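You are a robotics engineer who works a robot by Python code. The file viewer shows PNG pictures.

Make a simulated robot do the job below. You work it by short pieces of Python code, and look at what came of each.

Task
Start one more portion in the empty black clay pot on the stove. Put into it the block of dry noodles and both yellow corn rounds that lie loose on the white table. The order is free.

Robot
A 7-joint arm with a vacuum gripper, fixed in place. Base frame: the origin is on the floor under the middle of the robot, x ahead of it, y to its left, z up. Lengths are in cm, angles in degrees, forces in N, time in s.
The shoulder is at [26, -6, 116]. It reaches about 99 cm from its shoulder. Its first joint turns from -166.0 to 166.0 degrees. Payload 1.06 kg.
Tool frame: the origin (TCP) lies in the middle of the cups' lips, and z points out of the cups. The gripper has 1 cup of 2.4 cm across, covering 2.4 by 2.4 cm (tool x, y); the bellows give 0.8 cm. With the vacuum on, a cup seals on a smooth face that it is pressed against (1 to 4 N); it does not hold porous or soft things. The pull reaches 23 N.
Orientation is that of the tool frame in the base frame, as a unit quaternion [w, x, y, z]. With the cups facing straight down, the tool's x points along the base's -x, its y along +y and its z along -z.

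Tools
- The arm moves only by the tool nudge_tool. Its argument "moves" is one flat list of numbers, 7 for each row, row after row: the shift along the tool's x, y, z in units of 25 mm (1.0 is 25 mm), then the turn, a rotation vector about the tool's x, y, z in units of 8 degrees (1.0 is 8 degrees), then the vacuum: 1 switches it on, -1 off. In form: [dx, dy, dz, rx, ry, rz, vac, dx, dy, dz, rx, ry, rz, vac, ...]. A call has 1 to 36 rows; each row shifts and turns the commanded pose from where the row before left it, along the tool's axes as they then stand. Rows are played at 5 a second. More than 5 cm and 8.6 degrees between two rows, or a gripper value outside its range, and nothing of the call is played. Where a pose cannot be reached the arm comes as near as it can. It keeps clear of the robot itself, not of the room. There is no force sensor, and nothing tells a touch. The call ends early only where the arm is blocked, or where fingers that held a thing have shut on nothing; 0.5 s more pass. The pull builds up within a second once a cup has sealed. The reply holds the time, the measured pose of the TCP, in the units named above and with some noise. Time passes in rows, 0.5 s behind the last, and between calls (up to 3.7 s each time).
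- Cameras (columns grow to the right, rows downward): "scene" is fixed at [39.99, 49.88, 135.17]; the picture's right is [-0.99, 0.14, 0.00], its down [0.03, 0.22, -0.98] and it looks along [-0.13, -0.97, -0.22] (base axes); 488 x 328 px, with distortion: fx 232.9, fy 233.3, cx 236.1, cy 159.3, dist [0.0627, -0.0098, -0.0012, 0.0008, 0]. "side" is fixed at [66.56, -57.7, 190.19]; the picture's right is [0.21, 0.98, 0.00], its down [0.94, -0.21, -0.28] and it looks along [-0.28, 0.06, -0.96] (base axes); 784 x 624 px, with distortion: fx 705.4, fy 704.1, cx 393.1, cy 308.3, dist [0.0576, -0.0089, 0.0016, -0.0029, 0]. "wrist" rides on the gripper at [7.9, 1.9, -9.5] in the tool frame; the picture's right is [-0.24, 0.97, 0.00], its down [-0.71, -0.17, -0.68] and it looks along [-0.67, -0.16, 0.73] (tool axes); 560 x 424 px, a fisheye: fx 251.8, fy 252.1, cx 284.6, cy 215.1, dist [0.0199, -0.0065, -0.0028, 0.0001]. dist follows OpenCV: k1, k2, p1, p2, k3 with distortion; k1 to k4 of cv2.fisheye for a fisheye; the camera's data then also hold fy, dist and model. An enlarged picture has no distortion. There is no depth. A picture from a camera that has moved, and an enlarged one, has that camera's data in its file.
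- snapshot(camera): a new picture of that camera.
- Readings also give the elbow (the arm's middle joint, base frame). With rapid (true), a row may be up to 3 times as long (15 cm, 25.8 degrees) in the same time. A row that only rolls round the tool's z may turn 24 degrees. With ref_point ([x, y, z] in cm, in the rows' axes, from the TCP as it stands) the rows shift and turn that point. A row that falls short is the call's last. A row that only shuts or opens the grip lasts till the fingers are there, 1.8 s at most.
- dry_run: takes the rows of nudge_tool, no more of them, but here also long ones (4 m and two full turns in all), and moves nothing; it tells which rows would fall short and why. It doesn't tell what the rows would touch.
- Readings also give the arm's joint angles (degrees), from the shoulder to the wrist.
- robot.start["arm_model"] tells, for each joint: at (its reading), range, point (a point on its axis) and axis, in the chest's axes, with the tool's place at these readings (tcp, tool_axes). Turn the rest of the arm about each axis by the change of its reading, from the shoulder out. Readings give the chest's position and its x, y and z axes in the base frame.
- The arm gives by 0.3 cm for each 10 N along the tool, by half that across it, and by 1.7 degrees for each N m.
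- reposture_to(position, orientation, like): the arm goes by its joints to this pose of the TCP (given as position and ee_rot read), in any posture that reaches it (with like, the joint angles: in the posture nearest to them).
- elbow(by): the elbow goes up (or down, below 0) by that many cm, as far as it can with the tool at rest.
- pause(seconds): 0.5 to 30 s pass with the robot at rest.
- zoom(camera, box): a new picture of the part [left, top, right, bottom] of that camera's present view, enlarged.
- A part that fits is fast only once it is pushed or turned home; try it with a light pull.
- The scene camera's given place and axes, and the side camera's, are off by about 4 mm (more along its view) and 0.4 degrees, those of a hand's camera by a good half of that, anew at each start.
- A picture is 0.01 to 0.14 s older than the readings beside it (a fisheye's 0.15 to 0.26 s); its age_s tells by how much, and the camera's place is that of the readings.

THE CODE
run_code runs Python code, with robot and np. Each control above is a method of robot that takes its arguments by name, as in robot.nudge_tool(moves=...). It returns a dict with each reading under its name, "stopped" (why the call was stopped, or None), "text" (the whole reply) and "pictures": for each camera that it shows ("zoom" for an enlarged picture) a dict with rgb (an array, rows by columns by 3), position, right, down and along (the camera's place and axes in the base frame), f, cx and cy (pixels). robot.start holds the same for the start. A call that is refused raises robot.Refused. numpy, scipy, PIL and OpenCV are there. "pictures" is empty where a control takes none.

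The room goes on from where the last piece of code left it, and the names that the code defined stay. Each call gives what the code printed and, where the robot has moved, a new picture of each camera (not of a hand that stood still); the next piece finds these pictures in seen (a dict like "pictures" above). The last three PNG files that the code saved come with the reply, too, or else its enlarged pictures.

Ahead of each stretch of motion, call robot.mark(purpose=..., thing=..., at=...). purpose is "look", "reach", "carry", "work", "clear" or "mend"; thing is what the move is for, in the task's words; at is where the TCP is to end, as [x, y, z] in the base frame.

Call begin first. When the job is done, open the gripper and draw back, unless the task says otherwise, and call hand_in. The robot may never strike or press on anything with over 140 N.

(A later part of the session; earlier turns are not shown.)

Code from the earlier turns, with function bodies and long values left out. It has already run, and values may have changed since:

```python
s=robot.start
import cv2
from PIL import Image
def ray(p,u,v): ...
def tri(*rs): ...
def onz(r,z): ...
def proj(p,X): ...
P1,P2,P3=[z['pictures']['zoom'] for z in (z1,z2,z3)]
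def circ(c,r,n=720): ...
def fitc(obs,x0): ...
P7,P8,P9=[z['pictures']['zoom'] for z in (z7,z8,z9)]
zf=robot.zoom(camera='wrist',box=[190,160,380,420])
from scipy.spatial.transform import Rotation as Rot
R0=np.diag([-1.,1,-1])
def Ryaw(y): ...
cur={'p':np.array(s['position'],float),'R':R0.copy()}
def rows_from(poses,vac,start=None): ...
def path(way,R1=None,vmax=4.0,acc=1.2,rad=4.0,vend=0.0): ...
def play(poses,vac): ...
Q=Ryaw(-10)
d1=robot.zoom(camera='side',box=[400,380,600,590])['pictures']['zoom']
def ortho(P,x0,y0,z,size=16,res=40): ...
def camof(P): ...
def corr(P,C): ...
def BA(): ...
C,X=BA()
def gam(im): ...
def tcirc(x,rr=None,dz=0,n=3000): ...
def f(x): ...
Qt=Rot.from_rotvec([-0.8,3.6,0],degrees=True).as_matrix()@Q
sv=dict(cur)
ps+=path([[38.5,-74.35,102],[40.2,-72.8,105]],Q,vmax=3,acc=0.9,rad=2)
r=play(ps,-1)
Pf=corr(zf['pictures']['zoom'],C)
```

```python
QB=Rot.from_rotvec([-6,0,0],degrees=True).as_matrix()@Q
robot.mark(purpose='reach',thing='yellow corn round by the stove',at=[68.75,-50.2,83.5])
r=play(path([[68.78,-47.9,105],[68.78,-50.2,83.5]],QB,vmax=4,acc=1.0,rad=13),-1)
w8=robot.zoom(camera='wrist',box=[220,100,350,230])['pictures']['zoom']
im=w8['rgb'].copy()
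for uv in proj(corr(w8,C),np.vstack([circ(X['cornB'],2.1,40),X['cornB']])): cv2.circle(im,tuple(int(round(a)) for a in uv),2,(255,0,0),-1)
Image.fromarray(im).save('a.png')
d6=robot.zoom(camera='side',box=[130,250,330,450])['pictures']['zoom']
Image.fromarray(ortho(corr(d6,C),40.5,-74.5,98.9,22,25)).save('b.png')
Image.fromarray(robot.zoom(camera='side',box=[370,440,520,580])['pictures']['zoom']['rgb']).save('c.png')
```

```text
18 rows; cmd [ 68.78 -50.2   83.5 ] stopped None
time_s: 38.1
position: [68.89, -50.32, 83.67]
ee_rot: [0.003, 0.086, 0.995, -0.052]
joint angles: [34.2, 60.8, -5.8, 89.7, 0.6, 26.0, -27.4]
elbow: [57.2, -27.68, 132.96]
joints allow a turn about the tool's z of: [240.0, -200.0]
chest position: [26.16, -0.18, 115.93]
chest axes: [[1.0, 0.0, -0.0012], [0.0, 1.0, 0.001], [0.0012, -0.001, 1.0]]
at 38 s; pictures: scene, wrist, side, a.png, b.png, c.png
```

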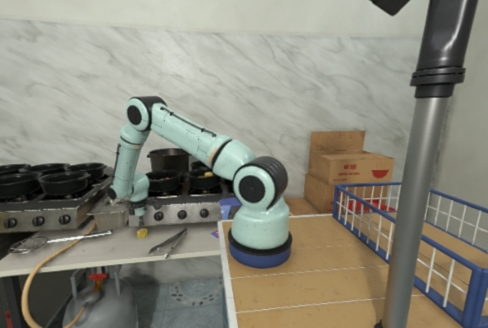

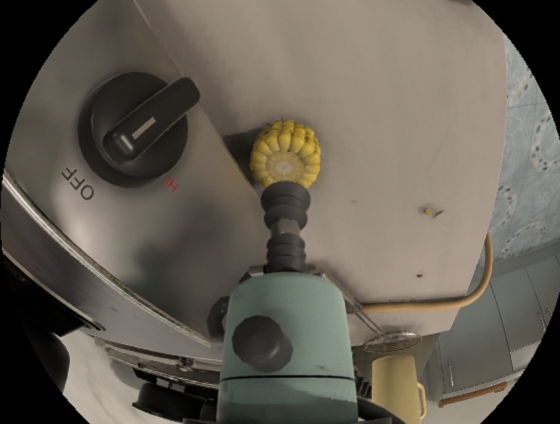

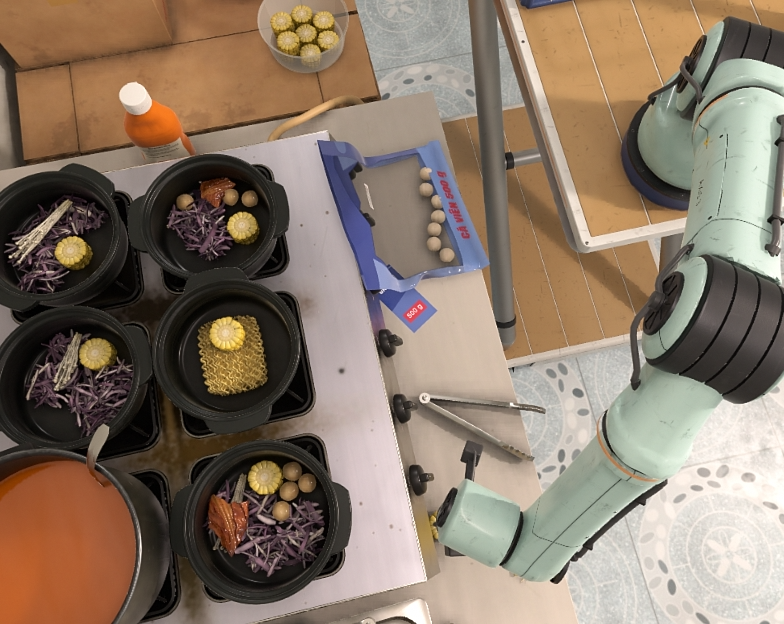

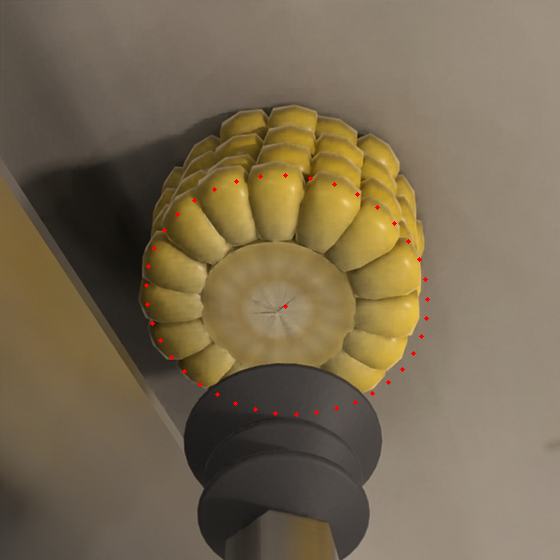

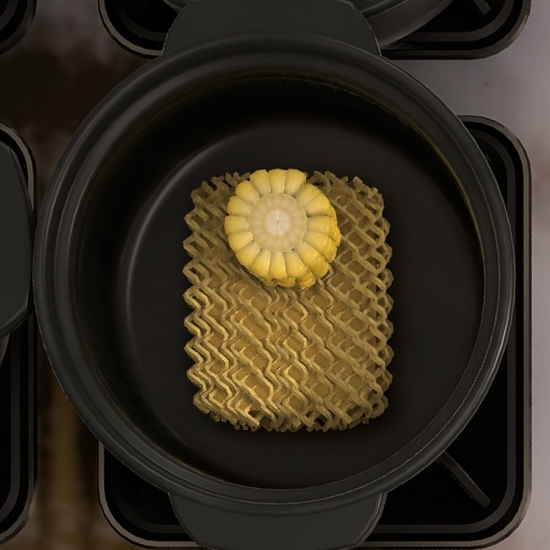

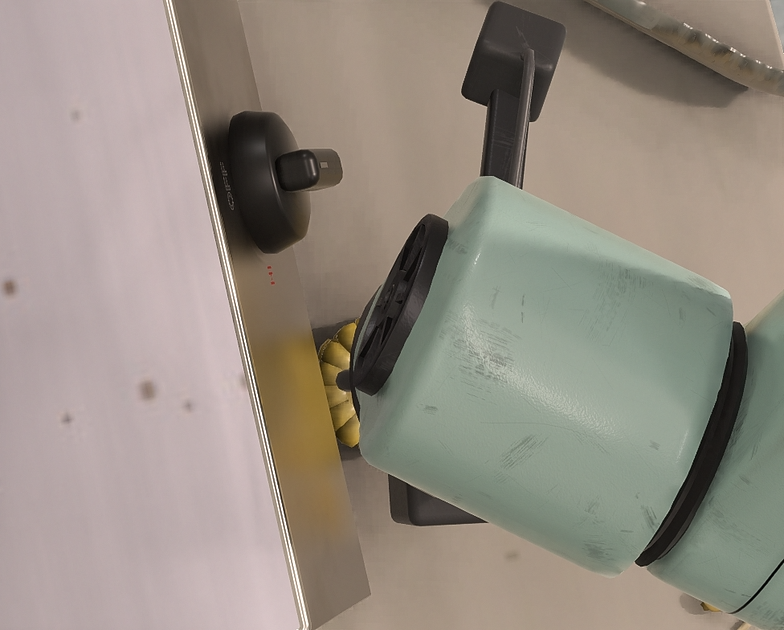

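```python
print(onz(ray(corr(w8,C),277,311),80.35))
robot.mark(purpose='reach',thing='yellow corn round by the stove',at=[68.78,-50.7,80.3])
ps=path([[68.74,-50.65,79.95]],vmax=1.5,acc=0.6)
ps+=[ps[-1]]*2
r=play(ps,[-1]*(len(ps)-4)+[1]*4)
rB=r
wB0=robot.zoom(camera='wrist',box=[220,120,350,250])['pictures']['zoom']
robot.mark(purpose='carry',thing='yellow corn round by the stove',at=[68.7,-48.3,84.5])
r=play(path([[68.74,-48.8,81.5],[68.74,-48.3,84.5]],vmax=1.8,acc=0.6,rad=1.2),1)
wB1=robot.zoom(camera='wrist',box=[220,120,350,250])['pictures']['zoom']
s6=robot.zoom(camera='scene',box=[115,208,165,248])['pictures']['zoom']
```

```text
[ 68.73 -50.98  80.35]
7 rows; cmd [ 68.74 -50.65  79.95] stopped None
time_s: 39.7
position: [68.81, -50.86, 80.4]
ee_rot: [0.004, 0.086, 0.995, -0.049]
joint angles: [35.0, 65.1, -5.2, 86.8, 0.1, 24.8, -27.3]
elbow: [57.88, -28.67, 129.61]
joints allow a turn about the tool's z of: [240.0, -200.0]
chest position: [25.84, -0.02, 116.07]
chest axes: [[1.0, 0.0, -0.0007], [0.0, 1.0, 0.0004], [0.0007, -0.0004, 1.0]]
6 rows; cmd [ 68.74 -48.3   84.5 ] stopped None
time_s: 41.7
position: [68.71, -48.35, 84.63]
ee_rot: [0.003, 0.086, 0.995, -0.049]
joint angles: [32.3, 58.8, -6.2, 92.9, 1.1, 25.1, -26.4]
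elbow: [57.28, -26.4, 133.91]
joints allow a turn about the tool's z of: [240.0, -200.0]
chest position: [25.85, -0.02, 116.07]
chest axes: [[1.0, 0.0, -0.0009], [0.0, 1.0, 0.0005], [0.0009, -0.0005, 1.0]]
at 42 s; pictures: scene, wrist, side, 068_zoom.png, 070_zoom.png, 071_zoom.png
```

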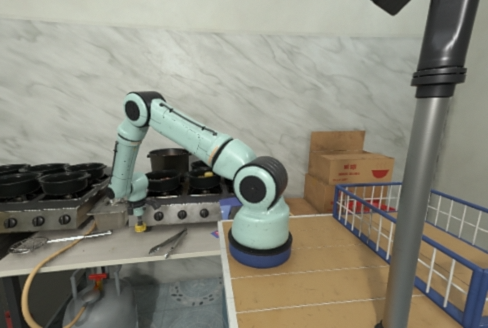

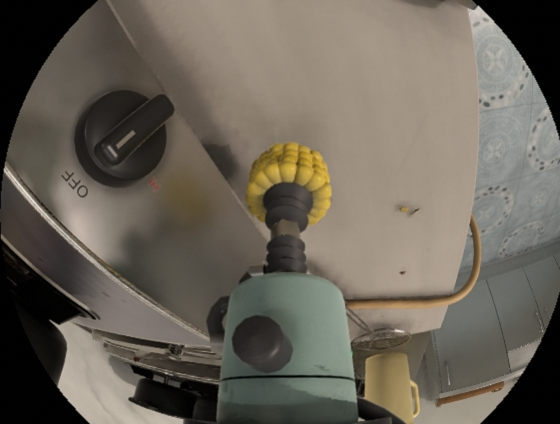

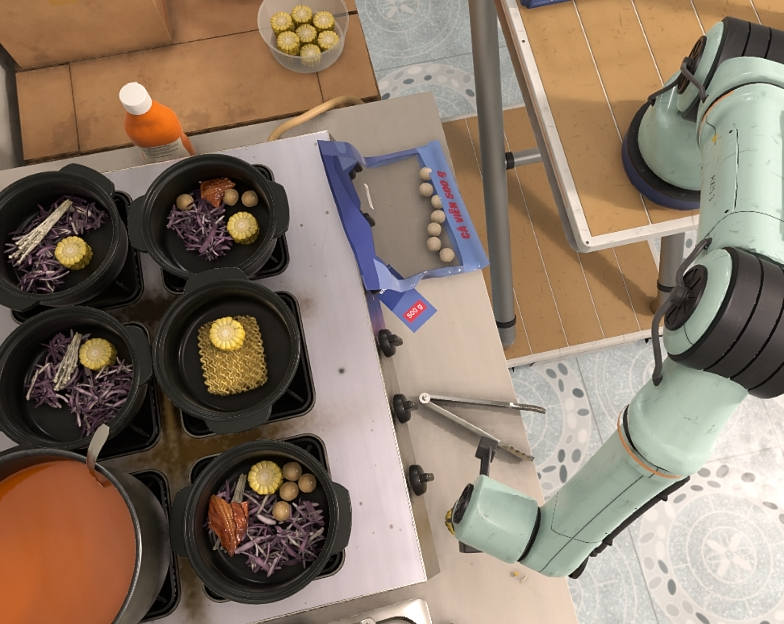

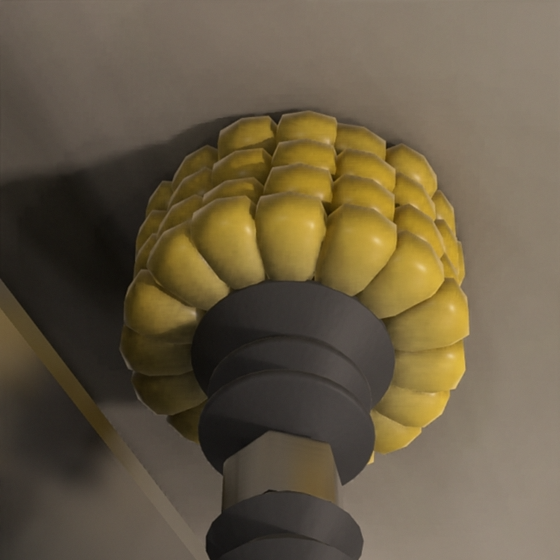

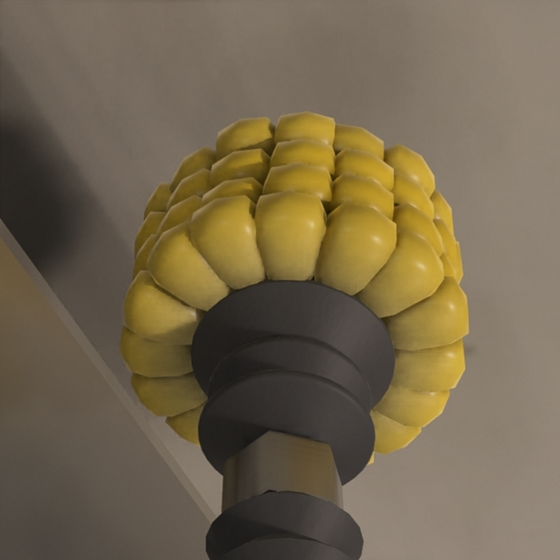

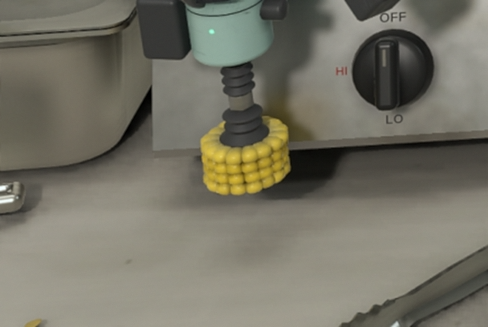

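```python
QBt=Rot.from_rotvec([-0.8,3.6,0],degrees=True).as_matrix()@Rot.from_rotvec([-5.3,0,0],degrees=True).as_matrix()@Q
robot.mark(purpose='carry',thing='yellow corn round by the stove',at=[43.05,-74.45,98.6])
ps=path([[68.74,-48.3,108],[43.4,-74.3,108],[43.2,-74.35,99.0]],QBt,vmax=3.6,acc=0.8,rad=[14,6])
ps+=[(np.array([43.18,-74.35,98.7]),QBt),(np.array([43.17,-74.35,98.42]),QBt)]
r=play(ps,1)
w9=robot.zoom(camera='wrist',box=[150,50,420,300])['pictures']['zoom']
s8=robot.zoom(camera='scene',box=[180,158,230,198])['pictures']['zoom']
```

```text
24 rows; cmd [ 43.17 -74.35  98.42] stopped None
time_s: 46.8
position: [43.24, -74.54, 98.69]
ee_rot: [-0.028, 0.083, 0.995, -0.056]
joint angles: [66.3, 55.8, -4.5, 70.2, -2.7, 49.7, -57.4]
elbow: [40.26, -39.6, 135.86]
joints allow a turn about the tool's z of: [260.0, -150.0]
chest position: [25.83, -0.04, 116.07]
chest axes: [[1.0, 0.0, -0.0007], [0.0, 1.0, 0.0006], [0.0007, -0.0006, 1.0]]
at 47 s; pictures: scene, wrist, side, 074_zoom.png, 075_zoom.png
```

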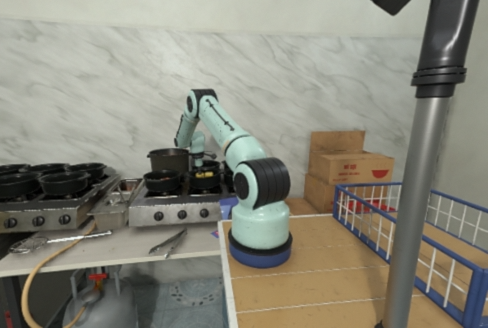

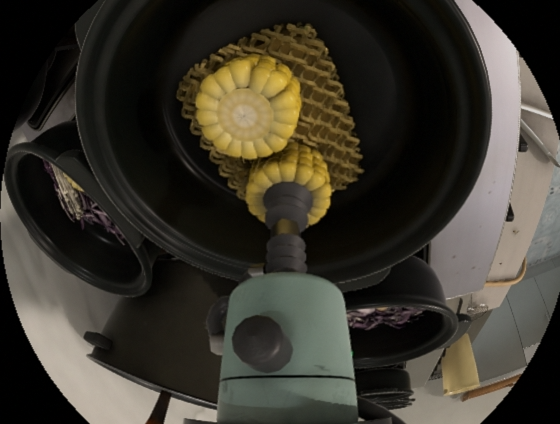

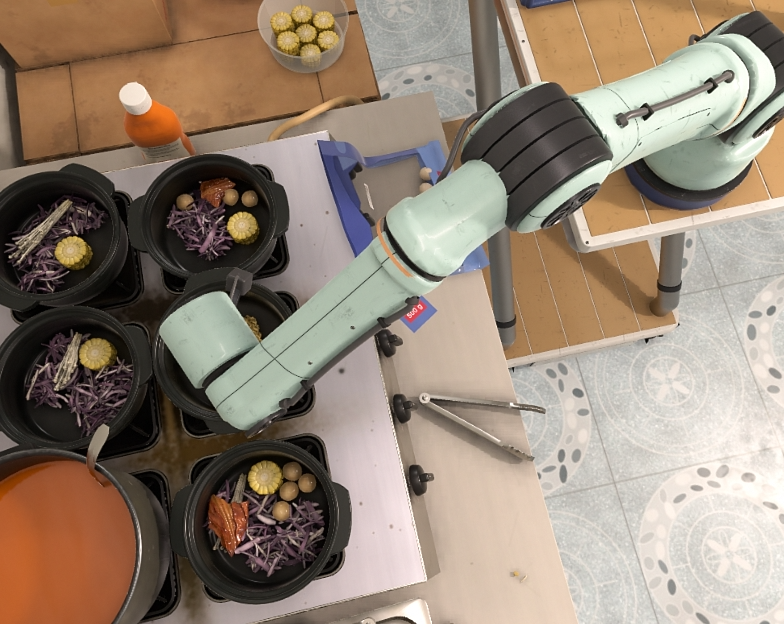

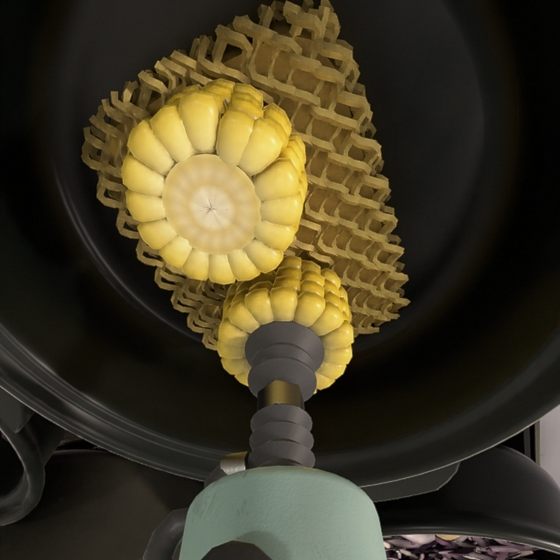

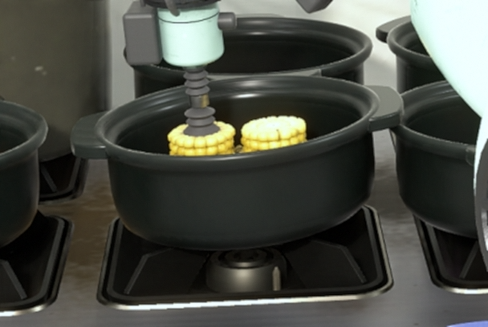

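```python
robot.mark(purpose='clear',thing='yellow corn round by the stove',at=[45,-56,118])
ps=[(np.array([43.17,-74.35,98.5]),QBt),(np.array([43.17,-74.35,98.58]),QBt),(np.array([43.18,-74.35,98.65]),QBt)]
sv=dict(cur);cur['p']=ps[-1][0]
ps+=path([[43.7,-73.6,110],[45,-56,118]],Q,vmax=3.8,acc=0.9,rad=7);cur.update(sv)
r=play(ps,-1)
d7=robot.zoom(camera='side',box=[130,250,330,450])['pictures']['zoom']
s9=robot.zoom(camera='scene',box=[180,158,230,198])['pictures']['zoom']
```

```text
15 rows; cmd [ 45. -56. 118.] stopped None
time_s: 50.6
position: [44.96, -56.06, 117.96]
ee_rot: [-0.001, 0.087, 0.996, 0.0]
joint angles: [58.6, 22.6, -4.3, 97.3, 1.9, 60.2, -53.5]
elbow: [35.78, -22.7, 152.85]
joints allow a turn about the tool's z of: [270.0, -130.0]
chest position: [26.03, -0.25, 115.97]
chest axes: [[1.0, 0.0, -0.0009], [0.0, 1.0, 0.001], [0.0009, -0.001, 1.0]]
at 51 s; pictures: scene, wrist, side, 078_zoom.png, 079_zoom.png
```

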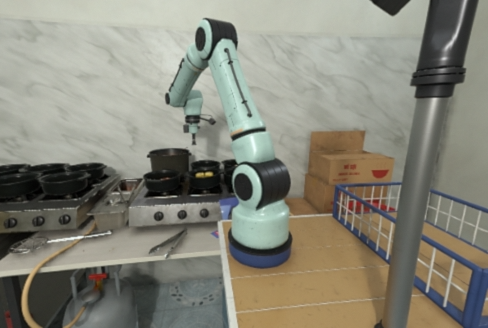

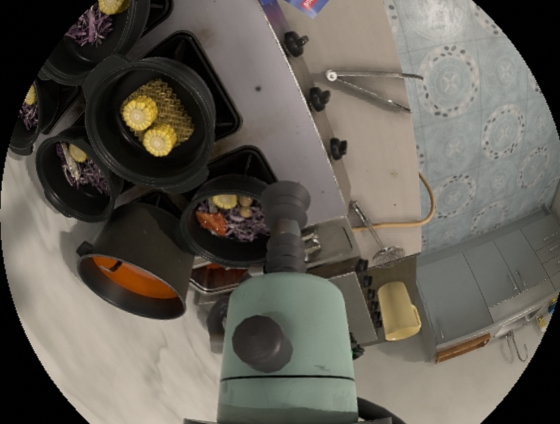

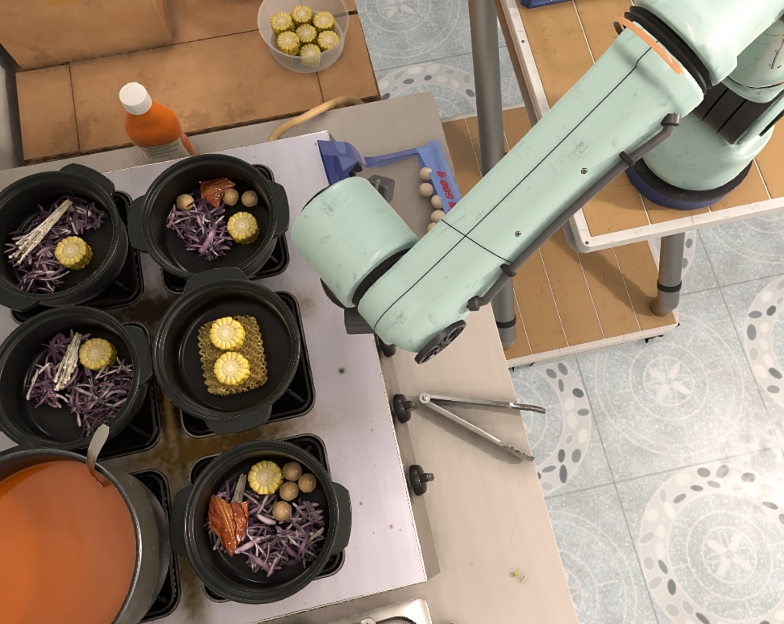

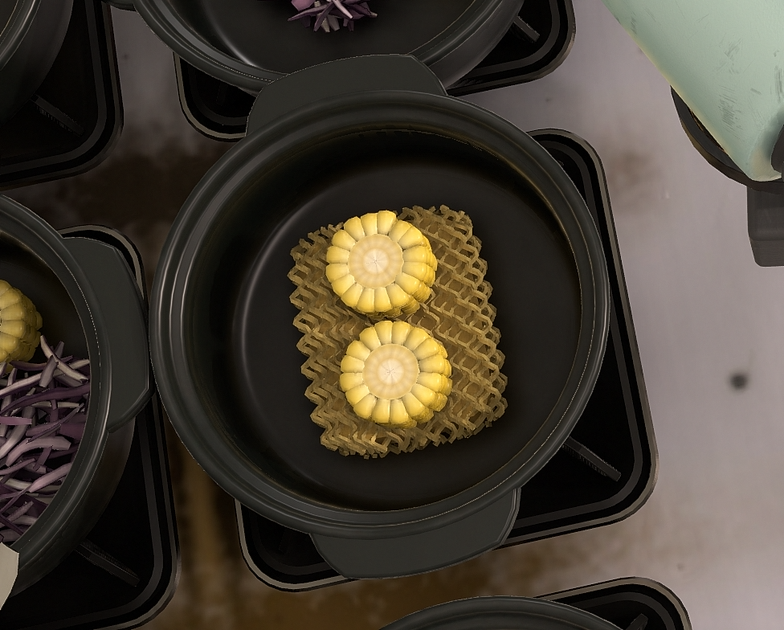

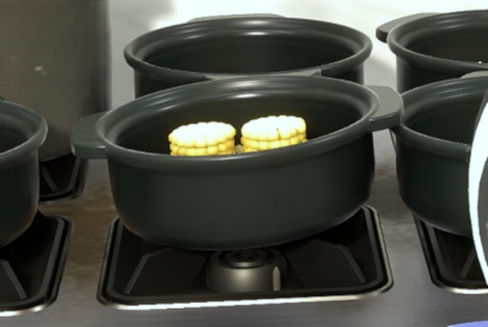

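Request:
hand_in()

```text
Handed in.
```

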